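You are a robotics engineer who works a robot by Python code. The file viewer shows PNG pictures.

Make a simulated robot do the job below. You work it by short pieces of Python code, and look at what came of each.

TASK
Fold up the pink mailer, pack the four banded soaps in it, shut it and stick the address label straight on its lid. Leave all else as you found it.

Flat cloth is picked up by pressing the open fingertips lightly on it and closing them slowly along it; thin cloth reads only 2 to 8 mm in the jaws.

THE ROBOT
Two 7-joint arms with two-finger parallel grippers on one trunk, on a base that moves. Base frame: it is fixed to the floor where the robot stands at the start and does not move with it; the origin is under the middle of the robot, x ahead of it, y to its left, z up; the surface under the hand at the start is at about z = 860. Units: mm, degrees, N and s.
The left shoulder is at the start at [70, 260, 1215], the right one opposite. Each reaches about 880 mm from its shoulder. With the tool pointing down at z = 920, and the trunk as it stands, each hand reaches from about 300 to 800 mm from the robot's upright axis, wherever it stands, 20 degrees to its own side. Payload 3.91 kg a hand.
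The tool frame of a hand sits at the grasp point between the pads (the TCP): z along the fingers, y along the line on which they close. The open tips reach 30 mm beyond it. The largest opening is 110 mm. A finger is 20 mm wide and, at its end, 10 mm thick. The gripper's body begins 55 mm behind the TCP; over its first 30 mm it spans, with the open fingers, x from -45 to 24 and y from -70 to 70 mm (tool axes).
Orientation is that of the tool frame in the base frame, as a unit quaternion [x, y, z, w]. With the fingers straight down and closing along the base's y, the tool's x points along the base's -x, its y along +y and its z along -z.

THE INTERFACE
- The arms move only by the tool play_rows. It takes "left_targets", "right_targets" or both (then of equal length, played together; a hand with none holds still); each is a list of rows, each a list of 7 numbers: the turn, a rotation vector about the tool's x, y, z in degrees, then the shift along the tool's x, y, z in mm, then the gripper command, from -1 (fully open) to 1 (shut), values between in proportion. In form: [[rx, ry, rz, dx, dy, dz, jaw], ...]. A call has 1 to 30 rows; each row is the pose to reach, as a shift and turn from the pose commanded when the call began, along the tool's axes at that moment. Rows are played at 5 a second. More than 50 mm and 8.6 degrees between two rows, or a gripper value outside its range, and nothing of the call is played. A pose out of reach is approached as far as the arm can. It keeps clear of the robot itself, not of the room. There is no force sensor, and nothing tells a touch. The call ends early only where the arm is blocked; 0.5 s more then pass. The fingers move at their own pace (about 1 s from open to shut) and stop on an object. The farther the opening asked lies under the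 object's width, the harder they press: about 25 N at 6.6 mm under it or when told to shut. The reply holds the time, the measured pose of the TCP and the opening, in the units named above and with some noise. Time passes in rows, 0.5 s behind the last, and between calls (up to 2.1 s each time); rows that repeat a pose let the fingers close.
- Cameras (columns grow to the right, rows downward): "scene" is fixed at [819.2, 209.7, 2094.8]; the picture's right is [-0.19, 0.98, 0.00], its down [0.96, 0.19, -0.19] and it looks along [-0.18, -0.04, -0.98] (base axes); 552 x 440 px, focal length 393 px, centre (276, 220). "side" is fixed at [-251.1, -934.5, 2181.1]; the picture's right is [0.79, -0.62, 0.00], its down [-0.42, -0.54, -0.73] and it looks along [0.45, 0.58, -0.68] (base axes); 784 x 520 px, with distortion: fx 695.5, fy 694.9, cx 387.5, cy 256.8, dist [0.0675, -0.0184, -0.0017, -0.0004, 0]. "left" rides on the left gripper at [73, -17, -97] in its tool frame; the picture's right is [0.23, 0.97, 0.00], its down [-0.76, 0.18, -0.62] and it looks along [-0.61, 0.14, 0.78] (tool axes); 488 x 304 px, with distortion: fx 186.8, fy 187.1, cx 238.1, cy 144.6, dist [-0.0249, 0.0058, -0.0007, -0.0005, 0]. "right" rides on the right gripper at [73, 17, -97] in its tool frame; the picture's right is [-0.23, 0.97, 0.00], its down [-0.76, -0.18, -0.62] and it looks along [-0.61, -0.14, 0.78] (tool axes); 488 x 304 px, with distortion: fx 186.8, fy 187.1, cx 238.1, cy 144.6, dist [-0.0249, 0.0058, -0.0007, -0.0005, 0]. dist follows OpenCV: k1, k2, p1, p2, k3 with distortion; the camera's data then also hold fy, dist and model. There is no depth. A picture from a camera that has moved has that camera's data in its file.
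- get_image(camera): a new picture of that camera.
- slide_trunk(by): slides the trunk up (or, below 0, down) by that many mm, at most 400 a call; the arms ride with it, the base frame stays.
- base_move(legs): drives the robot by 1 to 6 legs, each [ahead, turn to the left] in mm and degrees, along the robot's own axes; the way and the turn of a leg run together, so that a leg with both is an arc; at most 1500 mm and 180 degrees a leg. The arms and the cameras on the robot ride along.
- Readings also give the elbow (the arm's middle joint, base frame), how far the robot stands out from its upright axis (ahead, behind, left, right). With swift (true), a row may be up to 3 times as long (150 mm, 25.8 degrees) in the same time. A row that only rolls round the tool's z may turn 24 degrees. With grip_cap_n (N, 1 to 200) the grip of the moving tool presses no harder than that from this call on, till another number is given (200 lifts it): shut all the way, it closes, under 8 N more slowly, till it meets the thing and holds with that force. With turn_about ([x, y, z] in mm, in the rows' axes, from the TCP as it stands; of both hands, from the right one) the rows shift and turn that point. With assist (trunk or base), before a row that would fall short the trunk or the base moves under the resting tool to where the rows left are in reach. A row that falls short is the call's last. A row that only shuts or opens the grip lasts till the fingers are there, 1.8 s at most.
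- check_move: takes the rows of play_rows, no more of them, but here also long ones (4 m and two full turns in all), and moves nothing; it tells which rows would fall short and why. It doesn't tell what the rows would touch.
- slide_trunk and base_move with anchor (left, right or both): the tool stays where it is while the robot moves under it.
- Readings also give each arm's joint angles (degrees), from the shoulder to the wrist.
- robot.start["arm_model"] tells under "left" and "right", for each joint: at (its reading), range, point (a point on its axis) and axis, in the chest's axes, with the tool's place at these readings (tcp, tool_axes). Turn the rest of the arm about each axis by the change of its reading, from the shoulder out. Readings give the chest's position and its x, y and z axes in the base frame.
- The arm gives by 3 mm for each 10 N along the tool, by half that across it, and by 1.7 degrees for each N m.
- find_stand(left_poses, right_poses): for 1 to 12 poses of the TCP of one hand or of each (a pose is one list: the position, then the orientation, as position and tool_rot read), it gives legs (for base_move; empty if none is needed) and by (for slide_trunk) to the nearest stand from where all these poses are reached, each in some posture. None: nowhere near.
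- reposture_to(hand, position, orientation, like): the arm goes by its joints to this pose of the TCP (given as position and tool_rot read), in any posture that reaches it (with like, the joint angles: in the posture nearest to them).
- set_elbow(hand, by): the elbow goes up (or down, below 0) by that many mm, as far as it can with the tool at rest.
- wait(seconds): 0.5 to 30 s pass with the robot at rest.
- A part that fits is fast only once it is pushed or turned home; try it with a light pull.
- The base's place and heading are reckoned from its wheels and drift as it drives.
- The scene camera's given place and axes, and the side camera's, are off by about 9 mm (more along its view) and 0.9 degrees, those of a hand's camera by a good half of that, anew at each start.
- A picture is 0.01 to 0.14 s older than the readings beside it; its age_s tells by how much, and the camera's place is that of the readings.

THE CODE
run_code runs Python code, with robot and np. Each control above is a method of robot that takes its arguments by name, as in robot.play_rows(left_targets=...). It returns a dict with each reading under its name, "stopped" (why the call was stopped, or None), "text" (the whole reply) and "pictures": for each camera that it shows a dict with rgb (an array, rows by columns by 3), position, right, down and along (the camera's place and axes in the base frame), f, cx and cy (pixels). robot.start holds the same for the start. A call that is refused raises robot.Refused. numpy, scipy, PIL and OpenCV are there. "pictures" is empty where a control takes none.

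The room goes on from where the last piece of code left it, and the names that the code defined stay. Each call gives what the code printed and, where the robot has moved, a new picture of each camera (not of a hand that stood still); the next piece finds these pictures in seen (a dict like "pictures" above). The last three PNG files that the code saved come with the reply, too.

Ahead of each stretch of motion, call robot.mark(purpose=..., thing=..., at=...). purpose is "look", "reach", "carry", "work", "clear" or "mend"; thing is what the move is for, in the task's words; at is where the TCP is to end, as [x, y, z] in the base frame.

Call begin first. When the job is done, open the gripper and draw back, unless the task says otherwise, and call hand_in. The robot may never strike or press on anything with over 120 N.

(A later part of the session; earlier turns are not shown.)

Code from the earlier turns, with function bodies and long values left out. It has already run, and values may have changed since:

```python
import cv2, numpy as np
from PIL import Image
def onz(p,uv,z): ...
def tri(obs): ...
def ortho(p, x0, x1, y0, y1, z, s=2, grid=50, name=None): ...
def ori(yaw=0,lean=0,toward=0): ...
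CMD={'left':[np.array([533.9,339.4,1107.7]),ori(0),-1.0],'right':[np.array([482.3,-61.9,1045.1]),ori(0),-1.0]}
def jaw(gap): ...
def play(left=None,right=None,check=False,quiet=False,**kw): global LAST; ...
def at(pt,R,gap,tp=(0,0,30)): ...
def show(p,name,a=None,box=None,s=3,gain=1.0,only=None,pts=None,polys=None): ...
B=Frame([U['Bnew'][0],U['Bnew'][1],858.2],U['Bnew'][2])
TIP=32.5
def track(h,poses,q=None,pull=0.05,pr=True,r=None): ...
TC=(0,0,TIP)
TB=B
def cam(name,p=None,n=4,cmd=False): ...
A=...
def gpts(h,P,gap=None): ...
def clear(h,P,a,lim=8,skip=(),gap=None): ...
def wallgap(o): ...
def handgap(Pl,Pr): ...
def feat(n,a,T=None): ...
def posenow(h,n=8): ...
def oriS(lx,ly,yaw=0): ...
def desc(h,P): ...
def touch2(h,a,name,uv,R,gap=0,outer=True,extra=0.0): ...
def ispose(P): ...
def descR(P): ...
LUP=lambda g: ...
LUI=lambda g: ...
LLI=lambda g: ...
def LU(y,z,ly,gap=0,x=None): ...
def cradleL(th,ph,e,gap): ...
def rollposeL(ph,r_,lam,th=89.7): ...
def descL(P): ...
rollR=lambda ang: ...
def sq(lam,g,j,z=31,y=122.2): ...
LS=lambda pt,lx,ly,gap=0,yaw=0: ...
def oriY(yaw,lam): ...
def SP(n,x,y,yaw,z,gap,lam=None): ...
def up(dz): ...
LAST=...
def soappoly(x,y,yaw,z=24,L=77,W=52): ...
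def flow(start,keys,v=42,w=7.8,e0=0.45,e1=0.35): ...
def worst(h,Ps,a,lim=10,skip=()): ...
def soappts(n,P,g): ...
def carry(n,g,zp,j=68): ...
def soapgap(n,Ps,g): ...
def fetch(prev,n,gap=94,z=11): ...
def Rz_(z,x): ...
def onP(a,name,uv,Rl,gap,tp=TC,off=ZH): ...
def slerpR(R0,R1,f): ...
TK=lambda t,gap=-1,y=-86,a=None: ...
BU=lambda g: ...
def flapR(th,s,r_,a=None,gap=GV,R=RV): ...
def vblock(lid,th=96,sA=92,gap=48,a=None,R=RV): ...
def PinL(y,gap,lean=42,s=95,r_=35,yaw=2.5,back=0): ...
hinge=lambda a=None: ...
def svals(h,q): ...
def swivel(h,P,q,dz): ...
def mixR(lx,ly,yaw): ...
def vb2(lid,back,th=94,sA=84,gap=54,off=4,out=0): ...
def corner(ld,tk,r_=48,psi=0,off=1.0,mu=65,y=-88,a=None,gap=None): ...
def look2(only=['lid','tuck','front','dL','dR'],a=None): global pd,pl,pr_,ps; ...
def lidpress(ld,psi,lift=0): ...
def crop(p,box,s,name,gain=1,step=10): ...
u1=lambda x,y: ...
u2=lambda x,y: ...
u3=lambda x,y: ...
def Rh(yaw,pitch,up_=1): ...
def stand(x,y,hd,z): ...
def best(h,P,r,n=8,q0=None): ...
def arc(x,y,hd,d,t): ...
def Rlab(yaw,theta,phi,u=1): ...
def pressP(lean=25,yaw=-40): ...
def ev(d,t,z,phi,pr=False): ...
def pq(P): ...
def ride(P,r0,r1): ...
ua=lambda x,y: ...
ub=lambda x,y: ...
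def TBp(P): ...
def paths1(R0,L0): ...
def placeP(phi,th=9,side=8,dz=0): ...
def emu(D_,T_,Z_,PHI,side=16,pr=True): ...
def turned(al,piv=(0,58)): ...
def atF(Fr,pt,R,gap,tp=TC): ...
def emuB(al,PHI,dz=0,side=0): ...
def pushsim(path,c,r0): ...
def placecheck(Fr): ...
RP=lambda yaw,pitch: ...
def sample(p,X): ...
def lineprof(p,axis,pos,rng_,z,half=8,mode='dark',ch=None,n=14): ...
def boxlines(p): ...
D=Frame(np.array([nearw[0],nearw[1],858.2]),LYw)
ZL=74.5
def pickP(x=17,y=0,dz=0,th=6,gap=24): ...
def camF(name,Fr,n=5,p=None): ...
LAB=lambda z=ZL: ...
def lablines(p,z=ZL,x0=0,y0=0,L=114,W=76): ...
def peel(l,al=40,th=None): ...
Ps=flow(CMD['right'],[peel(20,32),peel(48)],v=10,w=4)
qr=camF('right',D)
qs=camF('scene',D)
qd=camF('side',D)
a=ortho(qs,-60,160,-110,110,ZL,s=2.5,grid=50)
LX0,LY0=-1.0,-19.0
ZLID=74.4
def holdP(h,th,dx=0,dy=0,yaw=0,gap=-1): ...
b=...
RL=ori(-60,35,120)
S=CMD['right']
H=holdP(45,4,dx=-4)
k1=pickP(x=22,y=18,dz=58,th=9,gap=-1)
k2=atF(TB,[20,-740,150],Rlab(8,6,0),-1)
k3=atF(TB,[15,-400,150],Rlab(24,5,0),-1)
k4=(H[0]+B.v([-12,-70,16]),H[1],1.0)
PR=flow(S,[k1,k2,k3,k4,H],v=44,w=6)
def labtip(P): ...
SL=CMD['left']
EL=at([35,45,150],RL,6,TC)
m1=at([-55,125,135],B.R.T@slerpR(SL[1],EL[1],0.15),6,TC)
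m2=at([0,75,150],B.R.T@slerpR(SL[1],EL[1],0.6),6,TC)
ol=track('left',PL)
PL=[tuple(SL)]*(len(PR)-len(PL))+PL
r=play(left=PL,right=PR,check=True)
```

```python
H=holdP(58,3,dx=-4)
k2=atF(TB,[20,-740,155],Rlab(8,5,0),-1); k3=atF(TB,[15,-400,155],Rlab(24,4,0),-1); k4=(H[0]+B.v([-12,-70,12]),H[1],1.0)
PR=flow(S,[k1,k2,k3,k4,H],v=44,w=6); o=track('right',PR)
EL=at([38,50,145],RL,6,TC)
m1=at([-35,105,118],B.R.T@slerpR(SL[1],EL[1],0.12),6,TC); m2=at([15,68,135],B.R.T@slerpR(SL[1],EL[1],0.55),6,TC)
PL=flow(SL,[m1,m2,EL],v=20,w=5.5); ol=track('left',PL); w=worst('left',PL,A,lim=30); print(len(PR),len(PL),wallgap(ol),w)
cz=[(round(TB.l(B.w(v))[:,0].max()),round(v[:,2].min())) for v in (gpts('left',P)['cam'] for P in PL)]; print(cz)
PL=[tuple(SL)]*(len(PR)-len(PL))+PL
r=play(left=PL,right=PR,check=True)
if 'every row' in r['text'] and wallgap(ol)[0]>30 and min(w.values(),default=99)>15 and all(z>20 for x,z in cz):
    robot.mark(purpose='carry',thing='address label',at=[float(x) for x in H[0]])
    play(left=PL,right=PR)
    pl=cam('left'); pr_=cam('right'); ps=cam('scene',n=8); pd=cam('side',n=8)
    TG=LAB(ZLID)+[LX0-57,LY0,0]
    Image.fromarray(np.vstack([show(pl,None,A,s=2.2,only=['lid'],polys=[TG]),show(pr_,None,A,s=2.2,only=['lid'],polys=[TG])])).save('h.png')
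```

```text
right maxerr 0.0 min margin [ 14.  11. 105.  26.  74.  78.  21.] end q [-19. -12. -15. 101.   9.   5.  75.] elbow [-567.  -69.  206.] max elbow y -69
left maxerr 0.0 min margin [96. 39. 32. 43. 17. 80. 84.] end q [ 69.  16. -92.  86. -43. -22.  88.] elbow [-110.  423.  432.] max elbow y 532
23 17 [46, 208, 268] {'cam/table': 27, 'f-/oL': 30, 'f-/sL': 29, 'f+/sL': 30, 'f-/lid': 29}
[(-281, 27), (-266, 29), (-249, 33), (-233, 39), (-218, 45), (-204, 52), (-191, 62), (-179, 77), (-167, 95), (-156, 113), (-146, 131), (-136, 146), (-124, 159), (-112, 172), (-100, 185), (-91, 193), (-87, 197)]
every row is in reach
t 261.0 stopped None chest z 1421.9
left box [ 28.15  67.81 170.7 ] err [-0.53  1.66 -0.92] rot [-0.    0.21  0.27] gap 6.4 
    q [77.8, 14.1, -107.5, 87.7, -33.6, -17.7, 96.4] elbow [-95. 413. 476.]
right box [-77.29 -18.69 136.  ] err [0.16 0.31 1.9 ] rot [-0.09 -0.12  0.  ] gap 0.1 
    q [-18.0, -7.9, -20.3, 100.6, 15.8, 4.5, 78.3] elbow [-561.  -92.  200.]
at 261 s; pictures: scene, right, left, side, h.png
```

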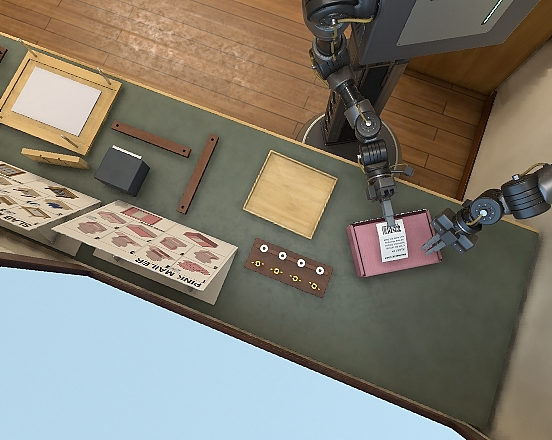

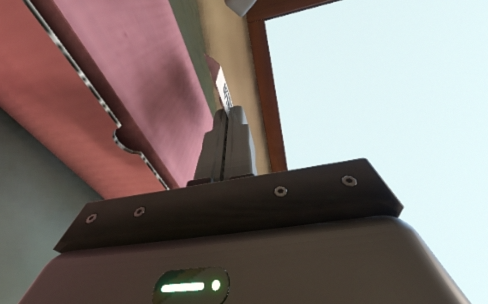

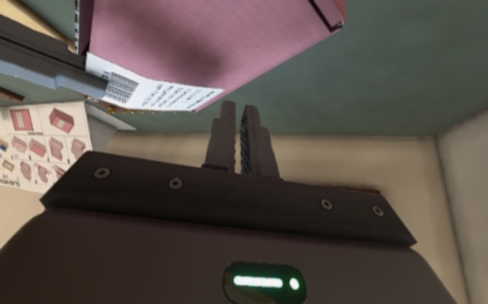

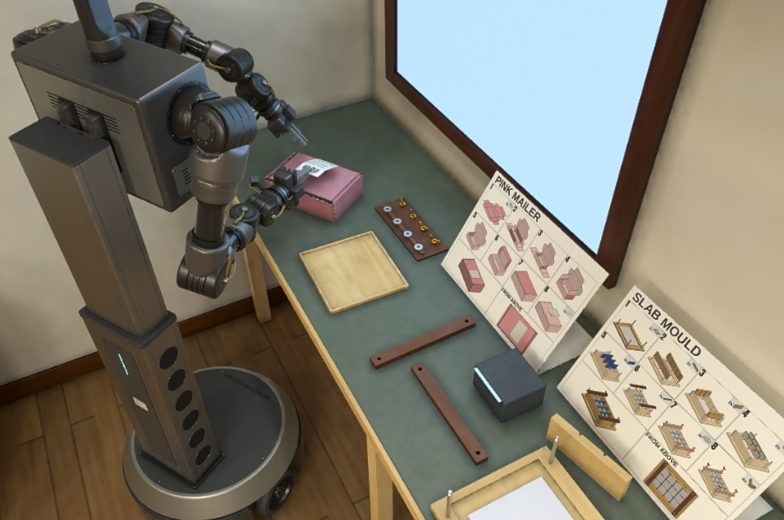

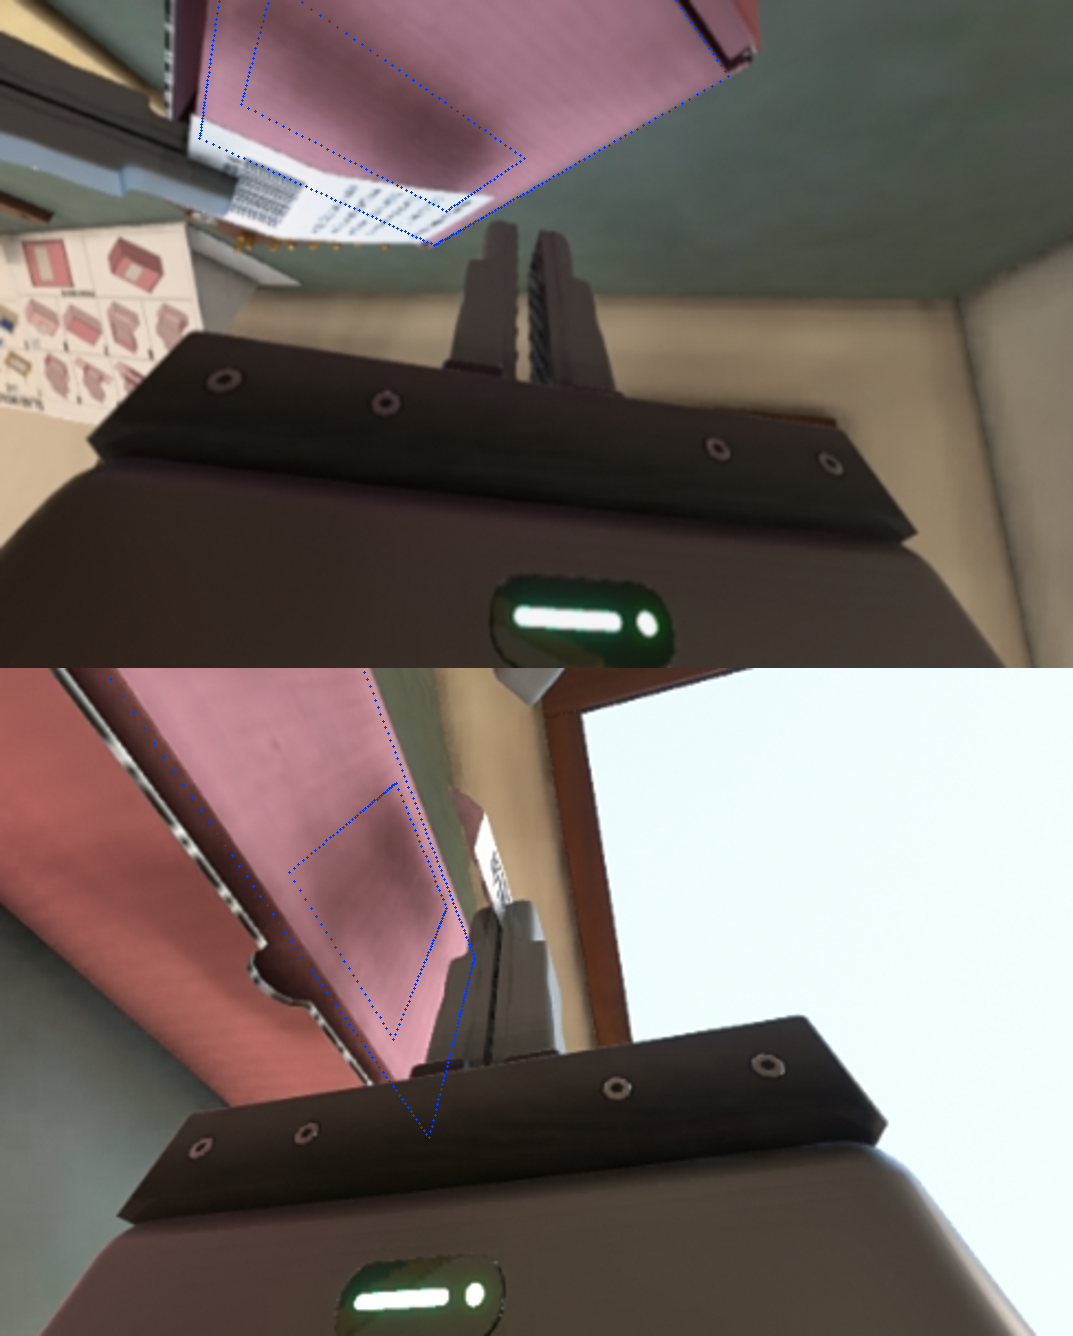

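```python
ps=cam('scene',n=12); pd=cam('side',n=12); pl=cam('left',n=8); pr_=cam('right',n=8)
show(ps,'a.png',None,box=(365,205,425,275),s=14)
show(pd,'b.png',None,box=(285,148,345,190),s=16)
show(pl,'c.png',None,box=(70,40,240,125),s=7,gain=1.1)
```

```text
at 261 s; pictures: a.png, b.png, c.png
```

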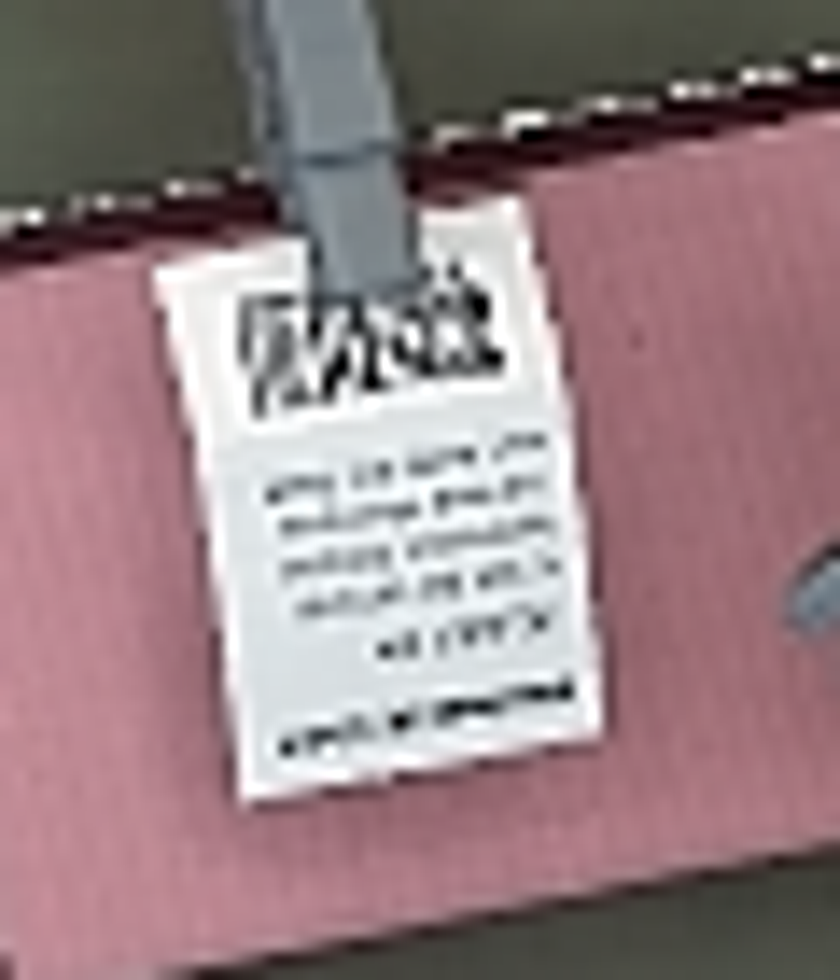

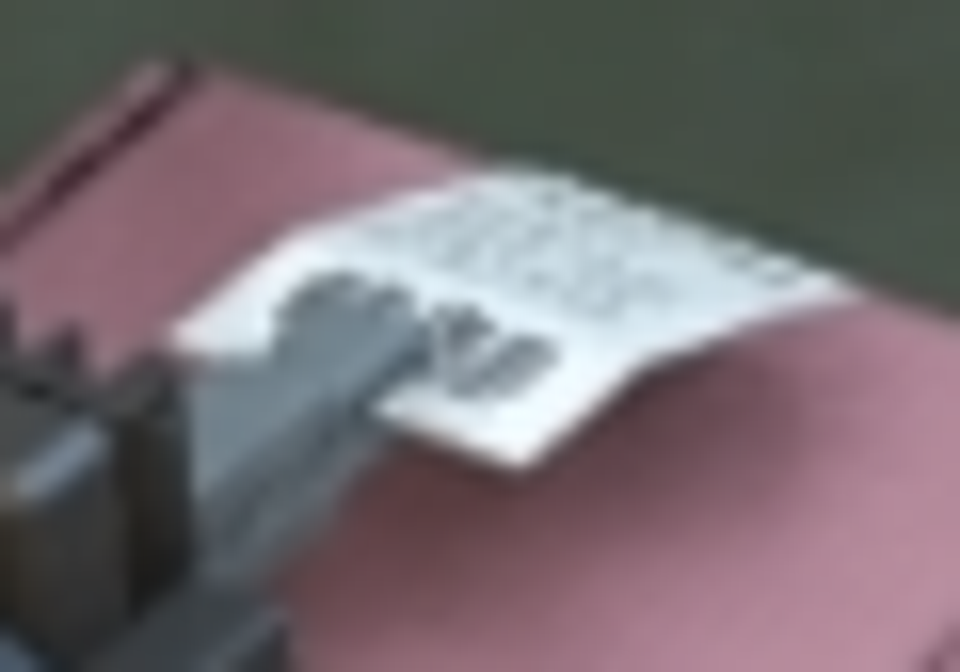

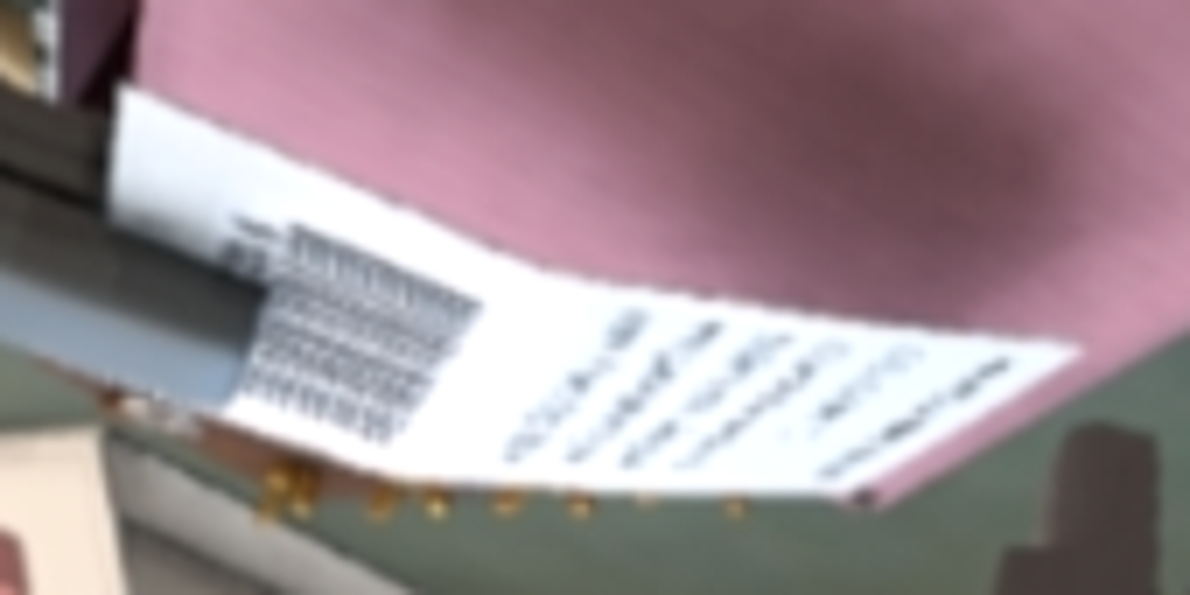

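```python
ua=lambda x,y:(365+(x+.5)/14-.5,205+(y+.5)/14-.5); ub=lambda x,y:(285+(x+.5)/16-.5,148+(y+.5)/16-.5); uc_=lambda x,y:(70+(x+.5)/7-.5,40+(y+.5)/7-.5)
F={'nearL':[(ps,ua(523,197)),(pd,ub(168,333)),(pl,uc_(120,86))],'nearR':[(ps,ua(153,268)),(pd,ub(522,472))],
   'farL':[(ps,ua(607,735)),(pd,ub(530,165)),(pl,uc_(1088,348))],'farR':[(ps,ua(242,802)),(pd,ub(872,293)),(pl,uc_(833,493))],
   'kinkL':[(pd,ub(285,240)),(pl,uc_(540,268))],'kinkR':[(pd,ub(640,365)),(pl,uc_(385,478))]}
for k,o in F.items():
    X,e=tri(o); print(k,np.round(X,1),np.round(e,1),[np.round(tri([o[0],o[j]])[0],1) for j in range(1,len(o))] if len(o)>2 else '')
boxlines(ps)
print('near',np.round(lineprof(ps,0,-60,(-52,-36),135,half=7,mode=1,n=3),2),np.round(lineprof(ps,0,-60,(-2,14),135,half=7,mode=1,n=3),2),'far',np.round(lineprof(ps,0,48,(-50,12),105,half=7,mode=-1,n=8),2))
```

```text
nearL [-62.   16.7 132.7] [0.8 0.5 0.4] [array([-61.7,  16.9, 132.4]), array([-61.9,  16.3, 132.5])]
nearR [-62.2 -59.6 130.2] [0.8 0.8] 
farL [ 46.4  15.6 101.9] [0.6 0.6 1. ] [array([ 47. ,  15.7, 102.1]), array([ 46.4,  15.4, 101.3])]
farR [ 44.6 -61.4 101.7] [1.5 0.3 1.6] [array([ 45.9, -60.7, 100.9]), array([ 44.6, -61.6, 101.4])]
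kinkL [-25.8  17.2 130.7] [0.4 0.4] 
kinkR [-26.5 -59.9 130.9] [0. 0.] 
seam R [-112.01    0.05    0.09] seam L [111.67  -0.16   2.15]
front edge [-73.12   0.02   1.82] back edge [76.89 -0.03  0.06]
near [-62.57   0.29   0.47] [-61.27   3.65   0.08] far [46.56 -0.58  0.21]
at 261 s; pictures: none, as the robot has not moved
```

```python
RL2=ori(-30,35,150); GL=28
def dab(x,z,y=LY0,R=None): return at([x,y,z],RL2 if R is None else R,GL,(10,0,TIP))
for x,z in((37,71),(-1,70),(-39,68),(37,112)):
    b=best('left',dab(x,z),LAST,4,[60,5,-85,70,-35,-35,90]); print(x,b and (round(b[0]),np.round(b[1]).astype(int).tolist(),round(b[2][3][1])),clear('left',dab(x,z),A,lim=15))
print(handgap(dab(37,71),holdP(15,7,1.3,2.4,0.6)),handgap(dab(37,122),holdP(36,4.5,6.5,2.4,0.6)))
for dx,dy,h in((-30,0,15),(-60,-15,18),(-80,-50,25),(-70,-90,40)):
    P=holdP(h,7,dx,dy,0.6,gap=6); b=best('right',P,LAST,3,[-4,10,-53,95,51,-3,96])
    print(dx,dy,b and round(b[0]),handgap(dab(-1,70),P),handgap(dab(-39,68),P))
print(clear('right',holdP(15,7,1.3,2.4,0.6,gap=6),A,lim=12))
```

```text
37 (21, [53, -2, -82, 69, -37, -50, 94], 113) ['f+/lid:0', 'f-/lid:0']
-1 (23, [51, 0, -82, 77, -39, -57, 97], 117) ['f+/lid:0', 'f-/lid:0']
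-39 (24, [46, 1, -81, 83, -39, -63, 97], 114) ['f+/lid:0', 'f-/lid:0']
37 (22, [56, -1, -77, 74, -47, -54, 100], 121) []
(23, 'cam', 'body') (26, 'cam', 'body')
-30 0 33 (21, 'cam', 'body') (1, 'f-', 'f+')
-60 -15 33 (34, 'body', 'f+') (20, 'body', 'f+')
-80 -50 33 (48, 'body', 'f+') (30, 'body', 'f+')
-70 -90 34 (68, 'body', 'f+') (56, 'body', 'f+')
['f-/front:7', 'f-/lid:1', 'f-/tuck:3']
at 261 s; pictures: none, as the robot has not moved
```

```python
H1=holdP(37,5,6.0,2.4,0.6)
PR=flow(CMD['right'],[H1],v=6,w=3)
E1=dab(39,128)
PL=flow(CMD['left'],[(0.5*(CMD['left'][0]+E1[0])+[0,0,5],slerpR(CMD['left'][1],E1[1],0.5),jaw(20)),E1],v=20,w=6.5)
PR=flow(CMD['right'],[H1],v=24/(len(PL)-1.6),w=3); print(len(PL),len(PR))
ol=track('left',PL); print(wallgap(ol),min(handgap(a,b) for a,b in zip(PL,PR+[PR[-1]]*9)))
r=play(left=PL,right=PR,check=True)
if 'every row' in r['text']:
    robot.mark(purpose='carry',thing='address label',at=[float(x) for x in H1[0]])
    play(left=PL,right=PR)
def looklab():
    global pl,pr_,ps,pd
    pl=cam('left',n=6); pr_=cam('right',n=6); ps=cam('scene',n=12); pd=cam('side',n=12)
    Image.fromarray(np.vstack([show(pl,None,A,box=(100,0,400,150),s=4,gain=1.1,only=['lid'],polys=[TG]),show(pr_,None,A,box=(60,0,360,190),s=4,only=['lid'],polys=[TG])])).save('h.png')
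    a=show(ps,None,None,box=(365,205,425,275),s=10,polys=[TG]); b=show(pd,None,None,box=(280,140,350,210),s=10,polys=[TG]); Image.fromarray(np.hstack([a,b])).save('f.png')
looklab()
```

```text
6 6
left maxerr 0.0 min margin [93. 20. 41. 57. 35. 73. 49.] end q [ 69.  -3. -96.  75. -49. -42. 123.] elbow [-110.  304.  429.] max elbow y 405
[81, 237, 281] (30, 'cam', 'body')
every row is in reach
t 262.7 stopped None chest z 1425.1
left box [ 28.42 -12.51 157.8 ] err [-1.53  1.27 -2.56] rot [-0.08  0.3   0.14] gap 28.3 
    q [71.9, -3.1, -101.1, 75.6, -47.4, -39.3, 127.0] elbow [-106.  301.  445.]
right box [-68.77 -16.49 115.5 ] err [-1.4   0.45  1.27] rot [-0.11 -0.3   0.17] gap 0.1 
    q [-16.2, -7.9, -19.6, 96.3, 15.2, 4.9, 79.5] elbow [-553.  -94.  199.]
at 263 s; pictures: scene, right, left, side, h.png, f.png
```

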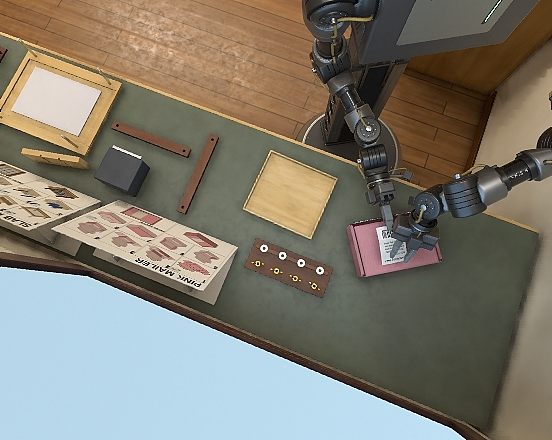

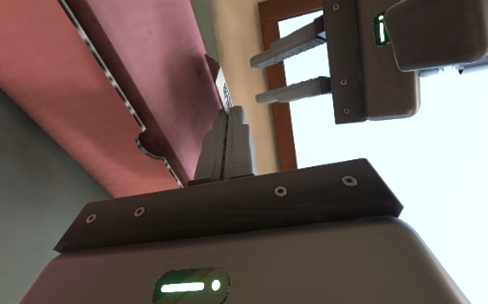

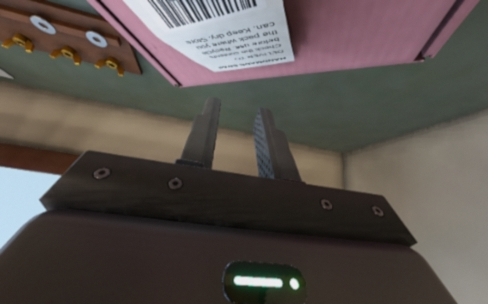

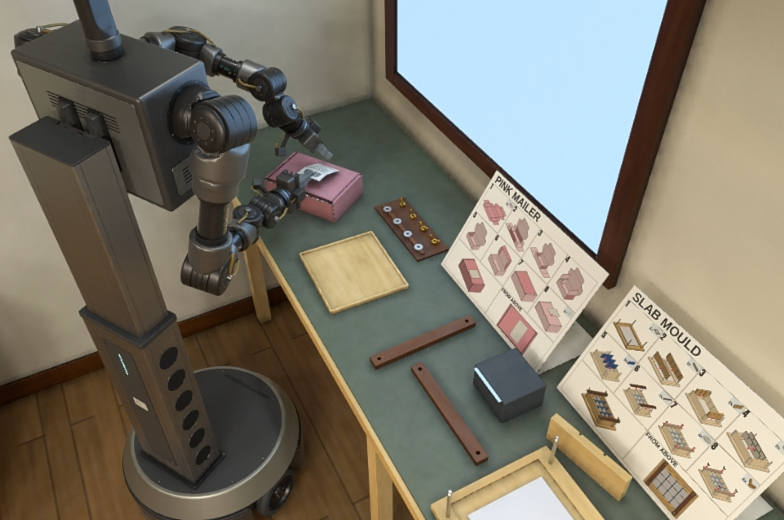

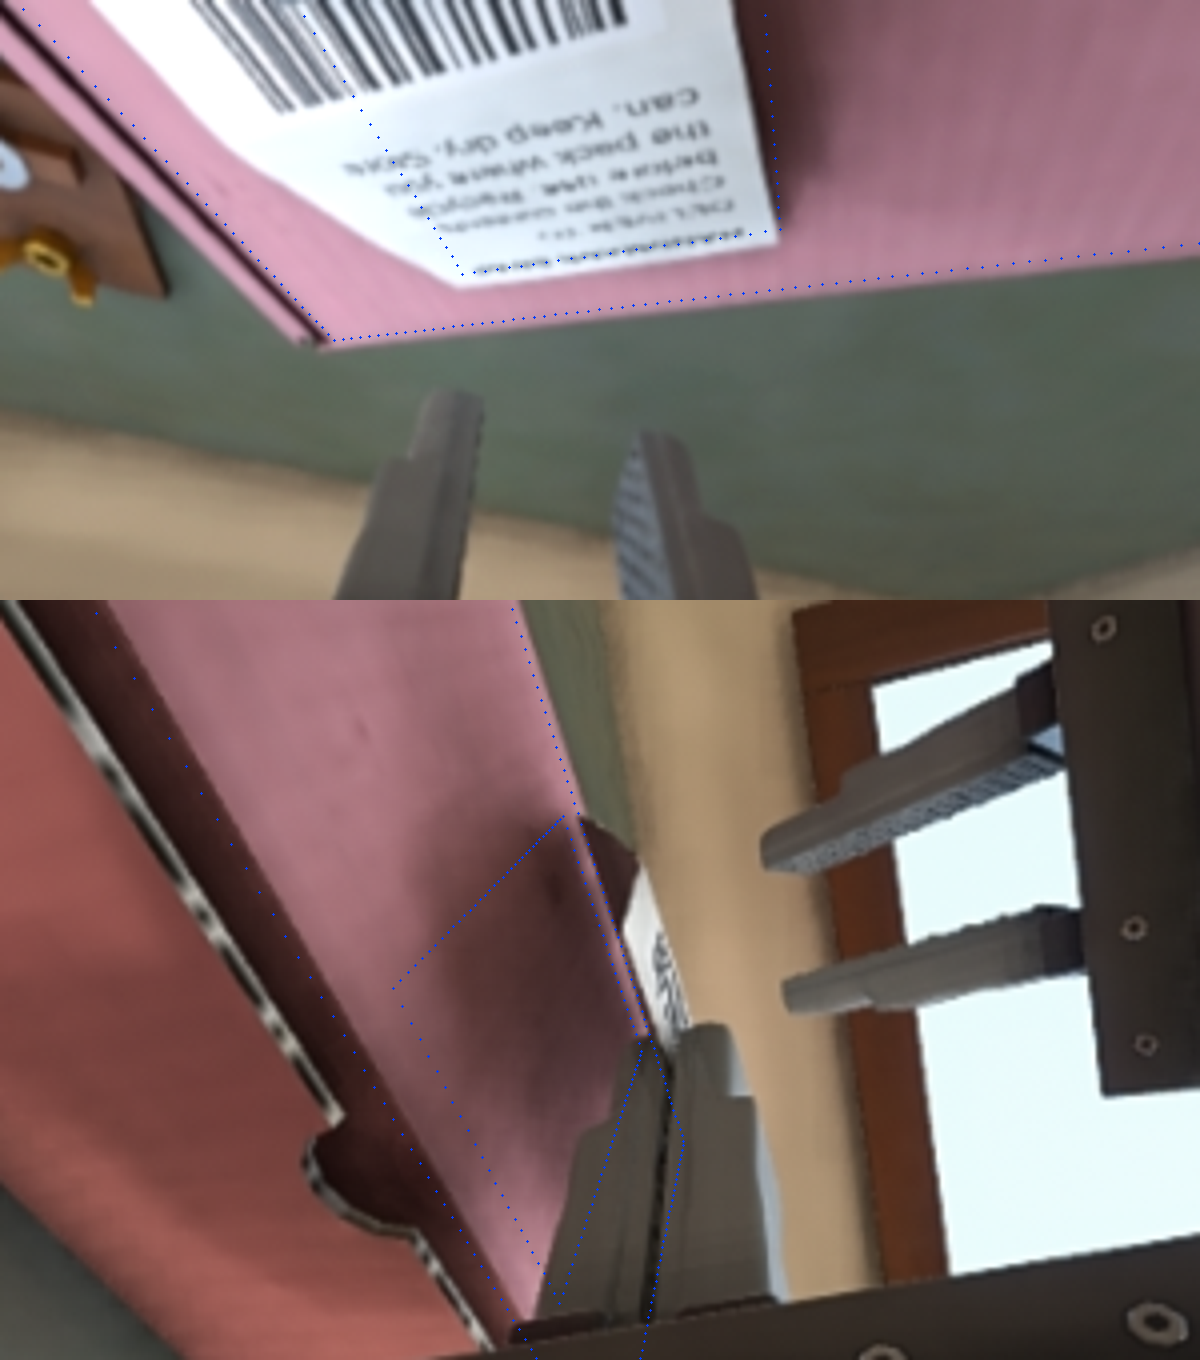

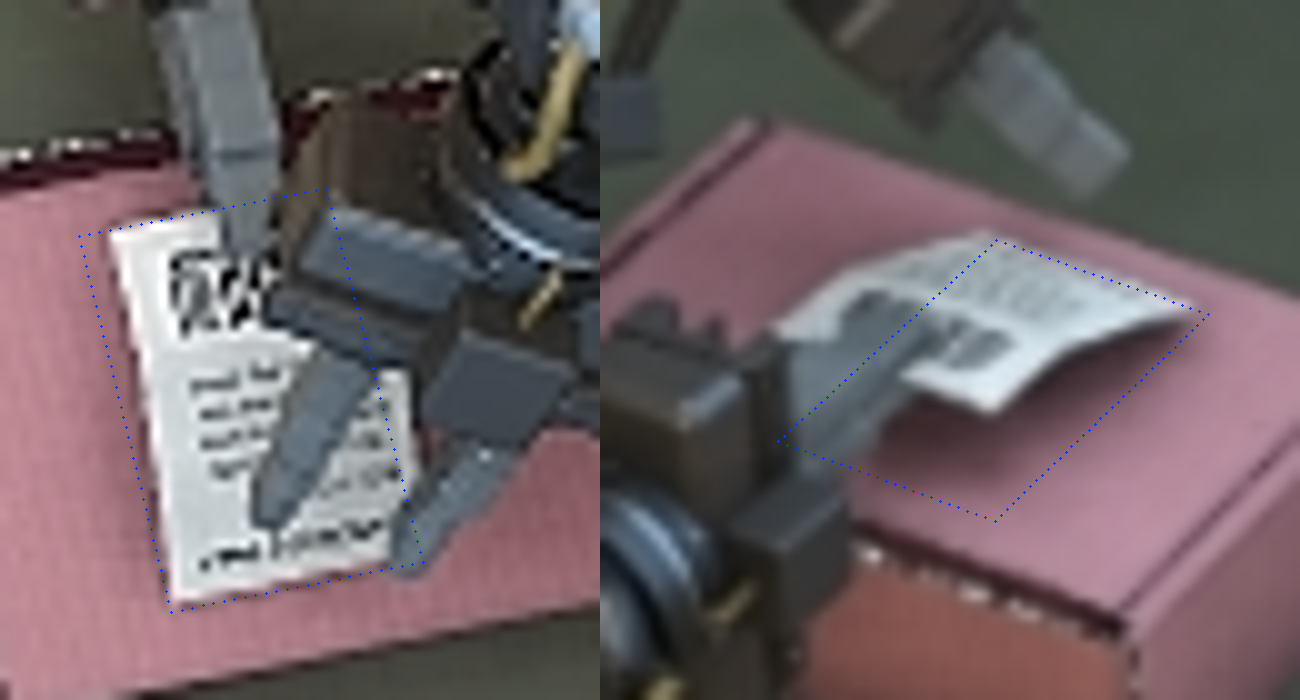

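```python
u=lambda x,y:(100+(x+.5)/4-.5,(y+.5)/4-.5); v=lambda x,y:(60+(x+.5)/4-.5,(y-600+.5)/4-.5)
X,e=tri([(pl,u(778,243)),(pr_,v(580,817))]); print('farL',X,e)
for nm,p in(('left',pl),('scene',ps)):
    print(nm,'far edge',np.round(lineprof(p,0,55,(-52,14 if nm=='left' else 5),78.5,half=8,mode=-1,ch=[0,1,0],n=8),2),'lid back',np.round(lineprof(p,0,78,(-95,60 if nm=='left' else 0),74.4,half=8,mode=-1,ch=[1,0,0],n=10),2),'seam R',np.round(lineprof(p,1,-112,(-20,62),74,half=6),2))
print(onz(pl,[u(778,243),u(455,288)],79))
ua=lambda x,y:(365+(x+.5)/10-.5,205+(y+.5)/10-.5); ub=lambda x,y:(280+(x-600+.5)/10-.5,140+(y+.5)/10-.5)
print('nearR',tri([(ps,ua(108,232)),(pd,ub(995,415))])); print('farR',tri([(ps,ua(174,602)),(pd,ub(1200,307)),(pl,u(455,288))]))
```

```text
farL [53.92 18.4  79.81] [np.float64(0.4261657964729551), np.float64(0.4261657964729559)]
left far edge [54.39  0.26  0.42] lid back [78.15 -0.1   0.06] seam R [-112.67    0.32    0.05]
scene far edge [53.22  0.62  0.25] lid back [76.84  0.07  0.11] seam R [-111.96   -0.01    0.22]
[[ 54.94  18.75  79.  ]
 [ 55.45 -57.92  79.  ]]
nearR (array([-53.2 , -57.45, 109.42]), [np.float64(0.347141982582533), np.float64(0.34714198258260587)])
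farR (array([ 53.35, -56.72,  79.77]), [np.float64(0.27776574243178226), np.float64(1.0478343413484952), np.float64(0.8778886317455616)])
at 263 s; pictures: none, as the robot has not moved
```

```python
PR=[holdP(h,th,dx,2.6,0.3) for h,th,dx in((35,5,7.2),(31.5,5.2,8),(26.5,6.2,6.2),(21.5,7.3,4.2),(18.3,8,3.0),(17.5,8,2.7))]
PL=[dab(x,z) for x,z in((39,126),(39,121),(38.7,113),(38.4,103),(38.2,93),(38,84),(38,78),(38,74.5),(38,73))]
print(min(handgap(a,b) for a,b in zip(PL,PR+[PR[-1]]*9)))
r=play(left=PL,right=PR,check=True)
if 'every row' in r['text']:
    robot.mark(purpose='work',thing='address label (lay it and press its far end on the lid)',at=[float(x) for x in PL[-1][0]])
    play(left=PL,right=PR); looklab()
```

```text
(20, 'cam', 'body')
every row is in reach
t 264.7 stopped None chest z 1421.9
left box [ 26.45 -12.58 106.9 ] err [-2.5   1.19  1.54] rot [-0.2   0.24 -0.  ] gap 28.7 
    q [68.0, -4.5, -106.2, 69.6, -38.5, -37.9, 121.9] elbow [-119.  292.  415.]
right box [-72.23 -15.97  97.7 ] err [-1.74  0.59  1.28] rot [-0.   -0.29  0.15] gap 0.1 
    q [-16.3, -8.5, -19.1, 95.3, 15.5, 2.9, 79.4] elbow [-550.  -90.  197.]
at 265 s; pictures: scene, right, left, side, h.png, f.png
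```

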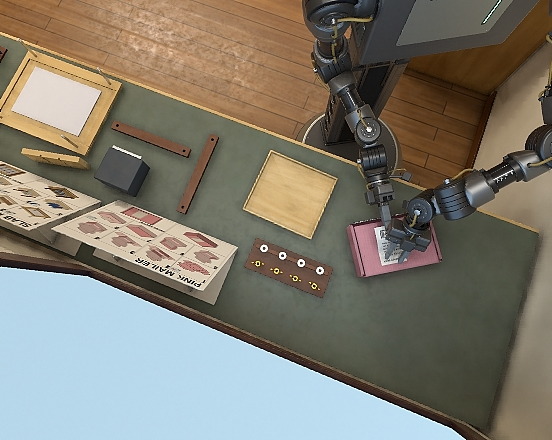

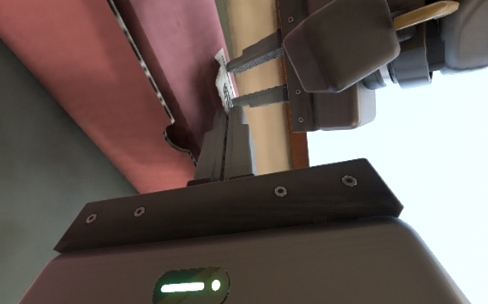

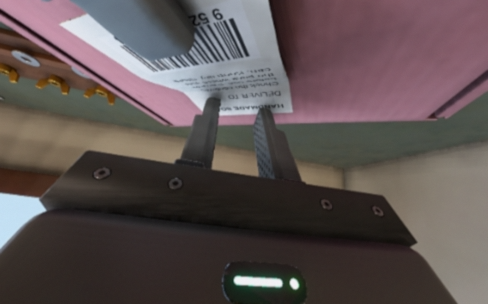

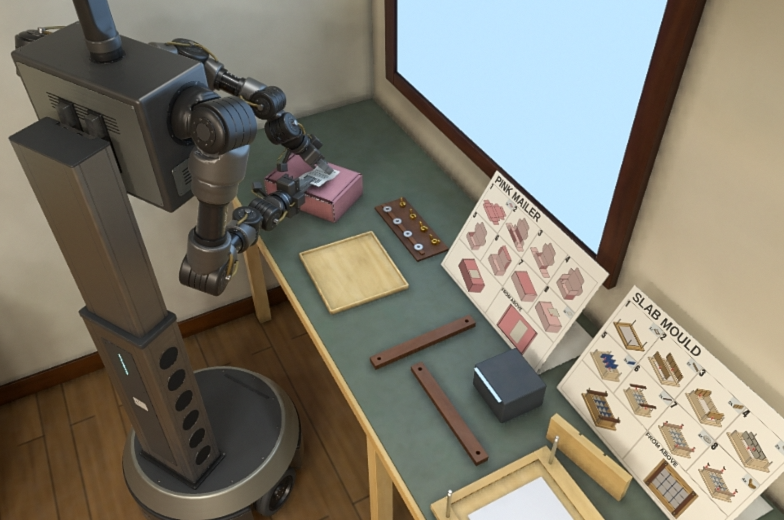

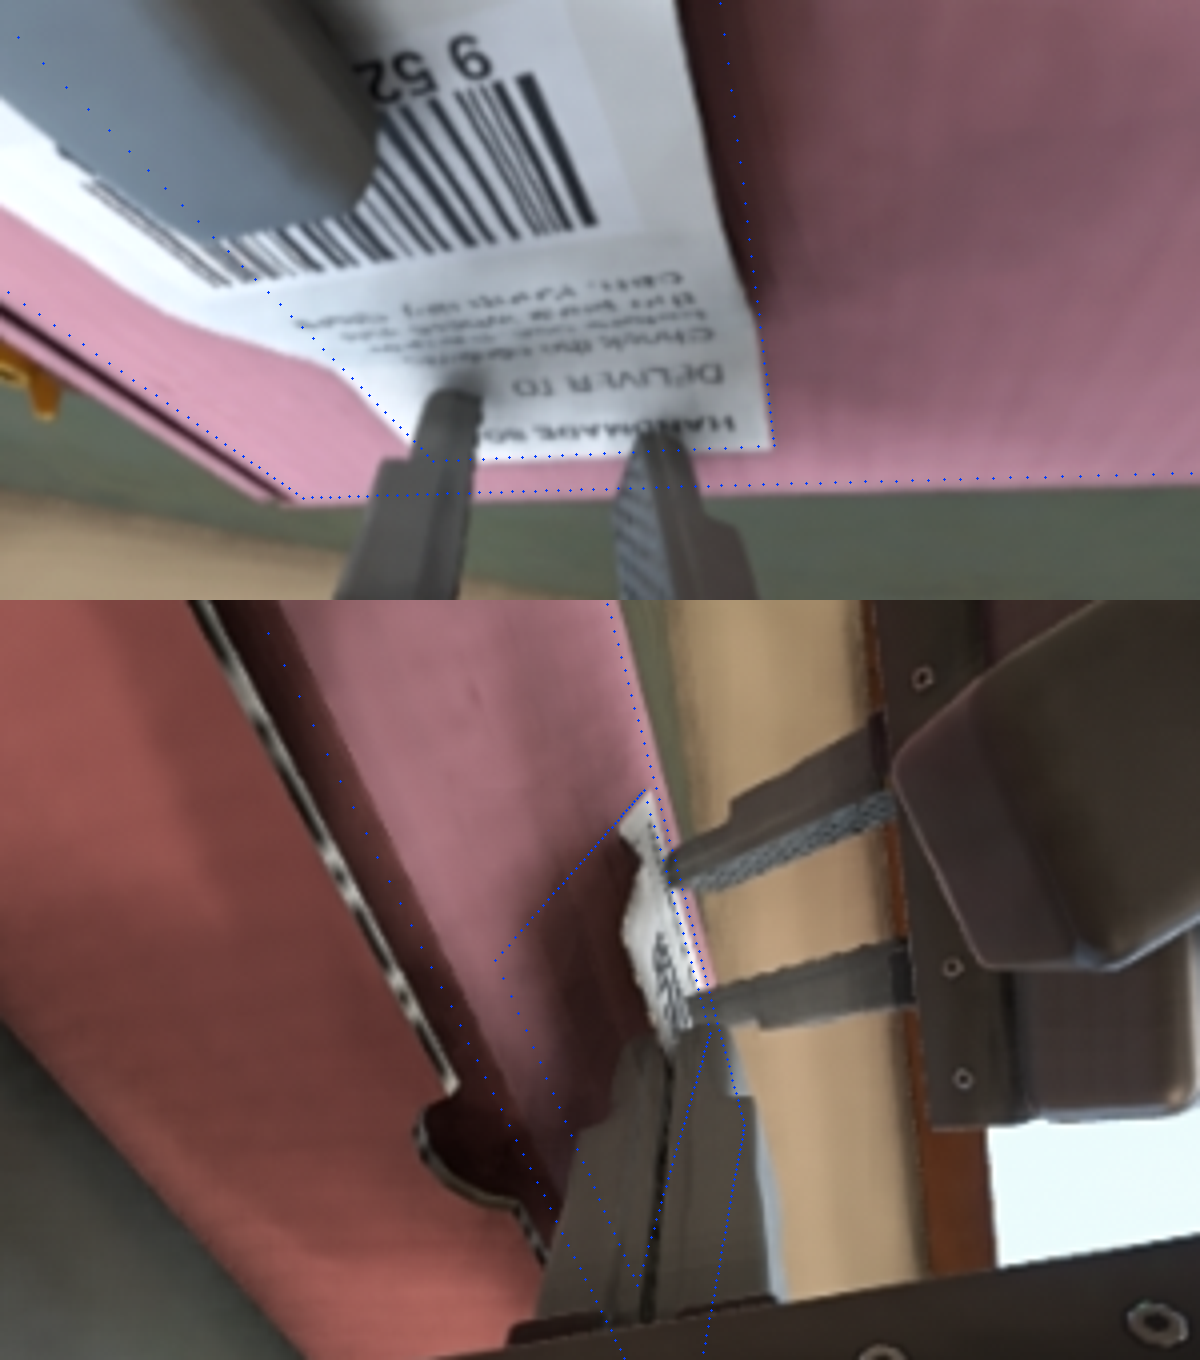

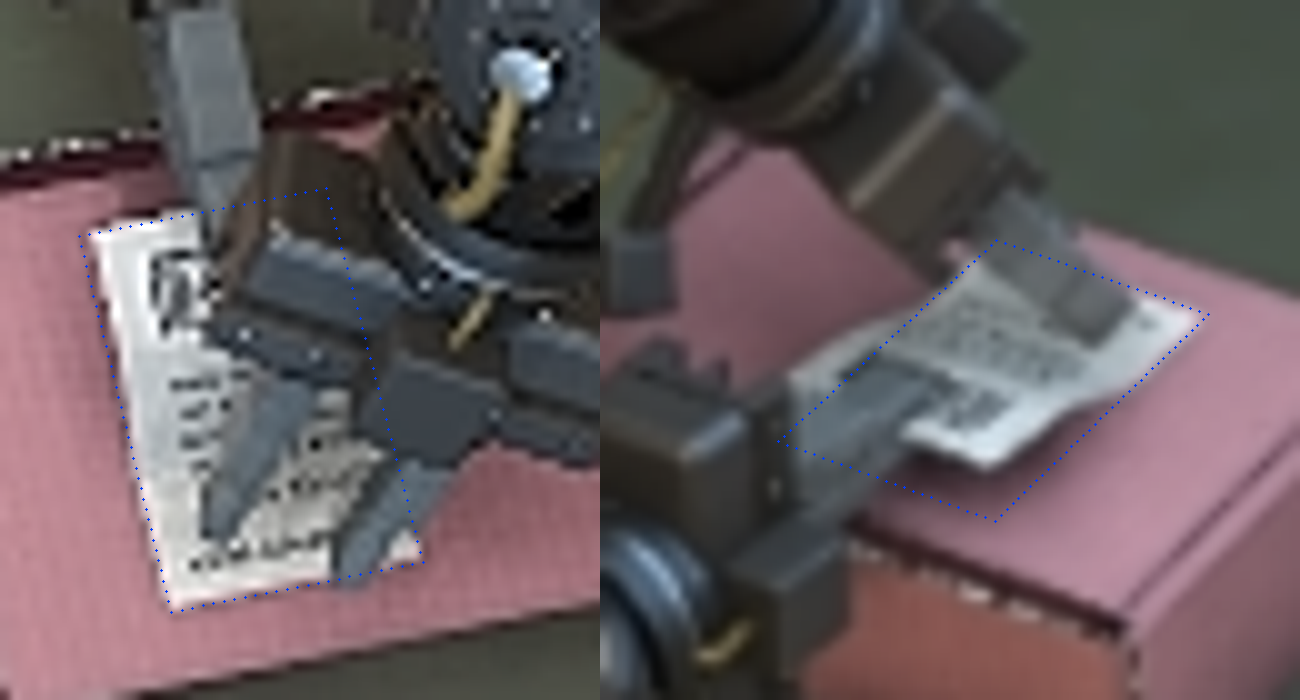

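```python
P=CMD['right']
PR=[(P[0],P[1],jaw(5))]+[holdP(17.5,8,dx,2.6,0.3,gap=5) for dx in(-3,-13,-26,-37,-42)]
print(worst('right',PR,A,lim=10),min(handgap(CMD['left'],b) for b in PR))
r=play(right=PR,check=True)
if 'every row' in r['text']:
    robot.mark(purpose='clear',thing='address label',at=[float(x) for x in PR[-1][0]])
    play(right=PR); looklab()
```

```text
{'f-/lid': 5, 'f-/tuck': 6, 'f-/front': 8} (21, 'cam', 'body')
every row is in reach
t 266.7 stopped None chest z 1421.7
left box [ 26.37 -12.77 106.8 ] err [-2.58  1.01  1.44] rot [-0.01  0.11  0.06] gap 28.7 
    q [68.0, -4.5, -106.2, 69.5, -38.6, -38.0, 121.9] elbow [-120.  291.  418.]
right box [-116.    -14.78   96.2 ] err [-0.81  1.79 -0.22] rot [ 0.06 -0.24  0.08] gap 4.3 
    q [-22.7, -7.8, -20.4, 99.5, 15.6, 5.3, 78.4] elbow [-591.  -93.  207.]
at 267 s; pictures: scene, right, side, h.png, f.png
```

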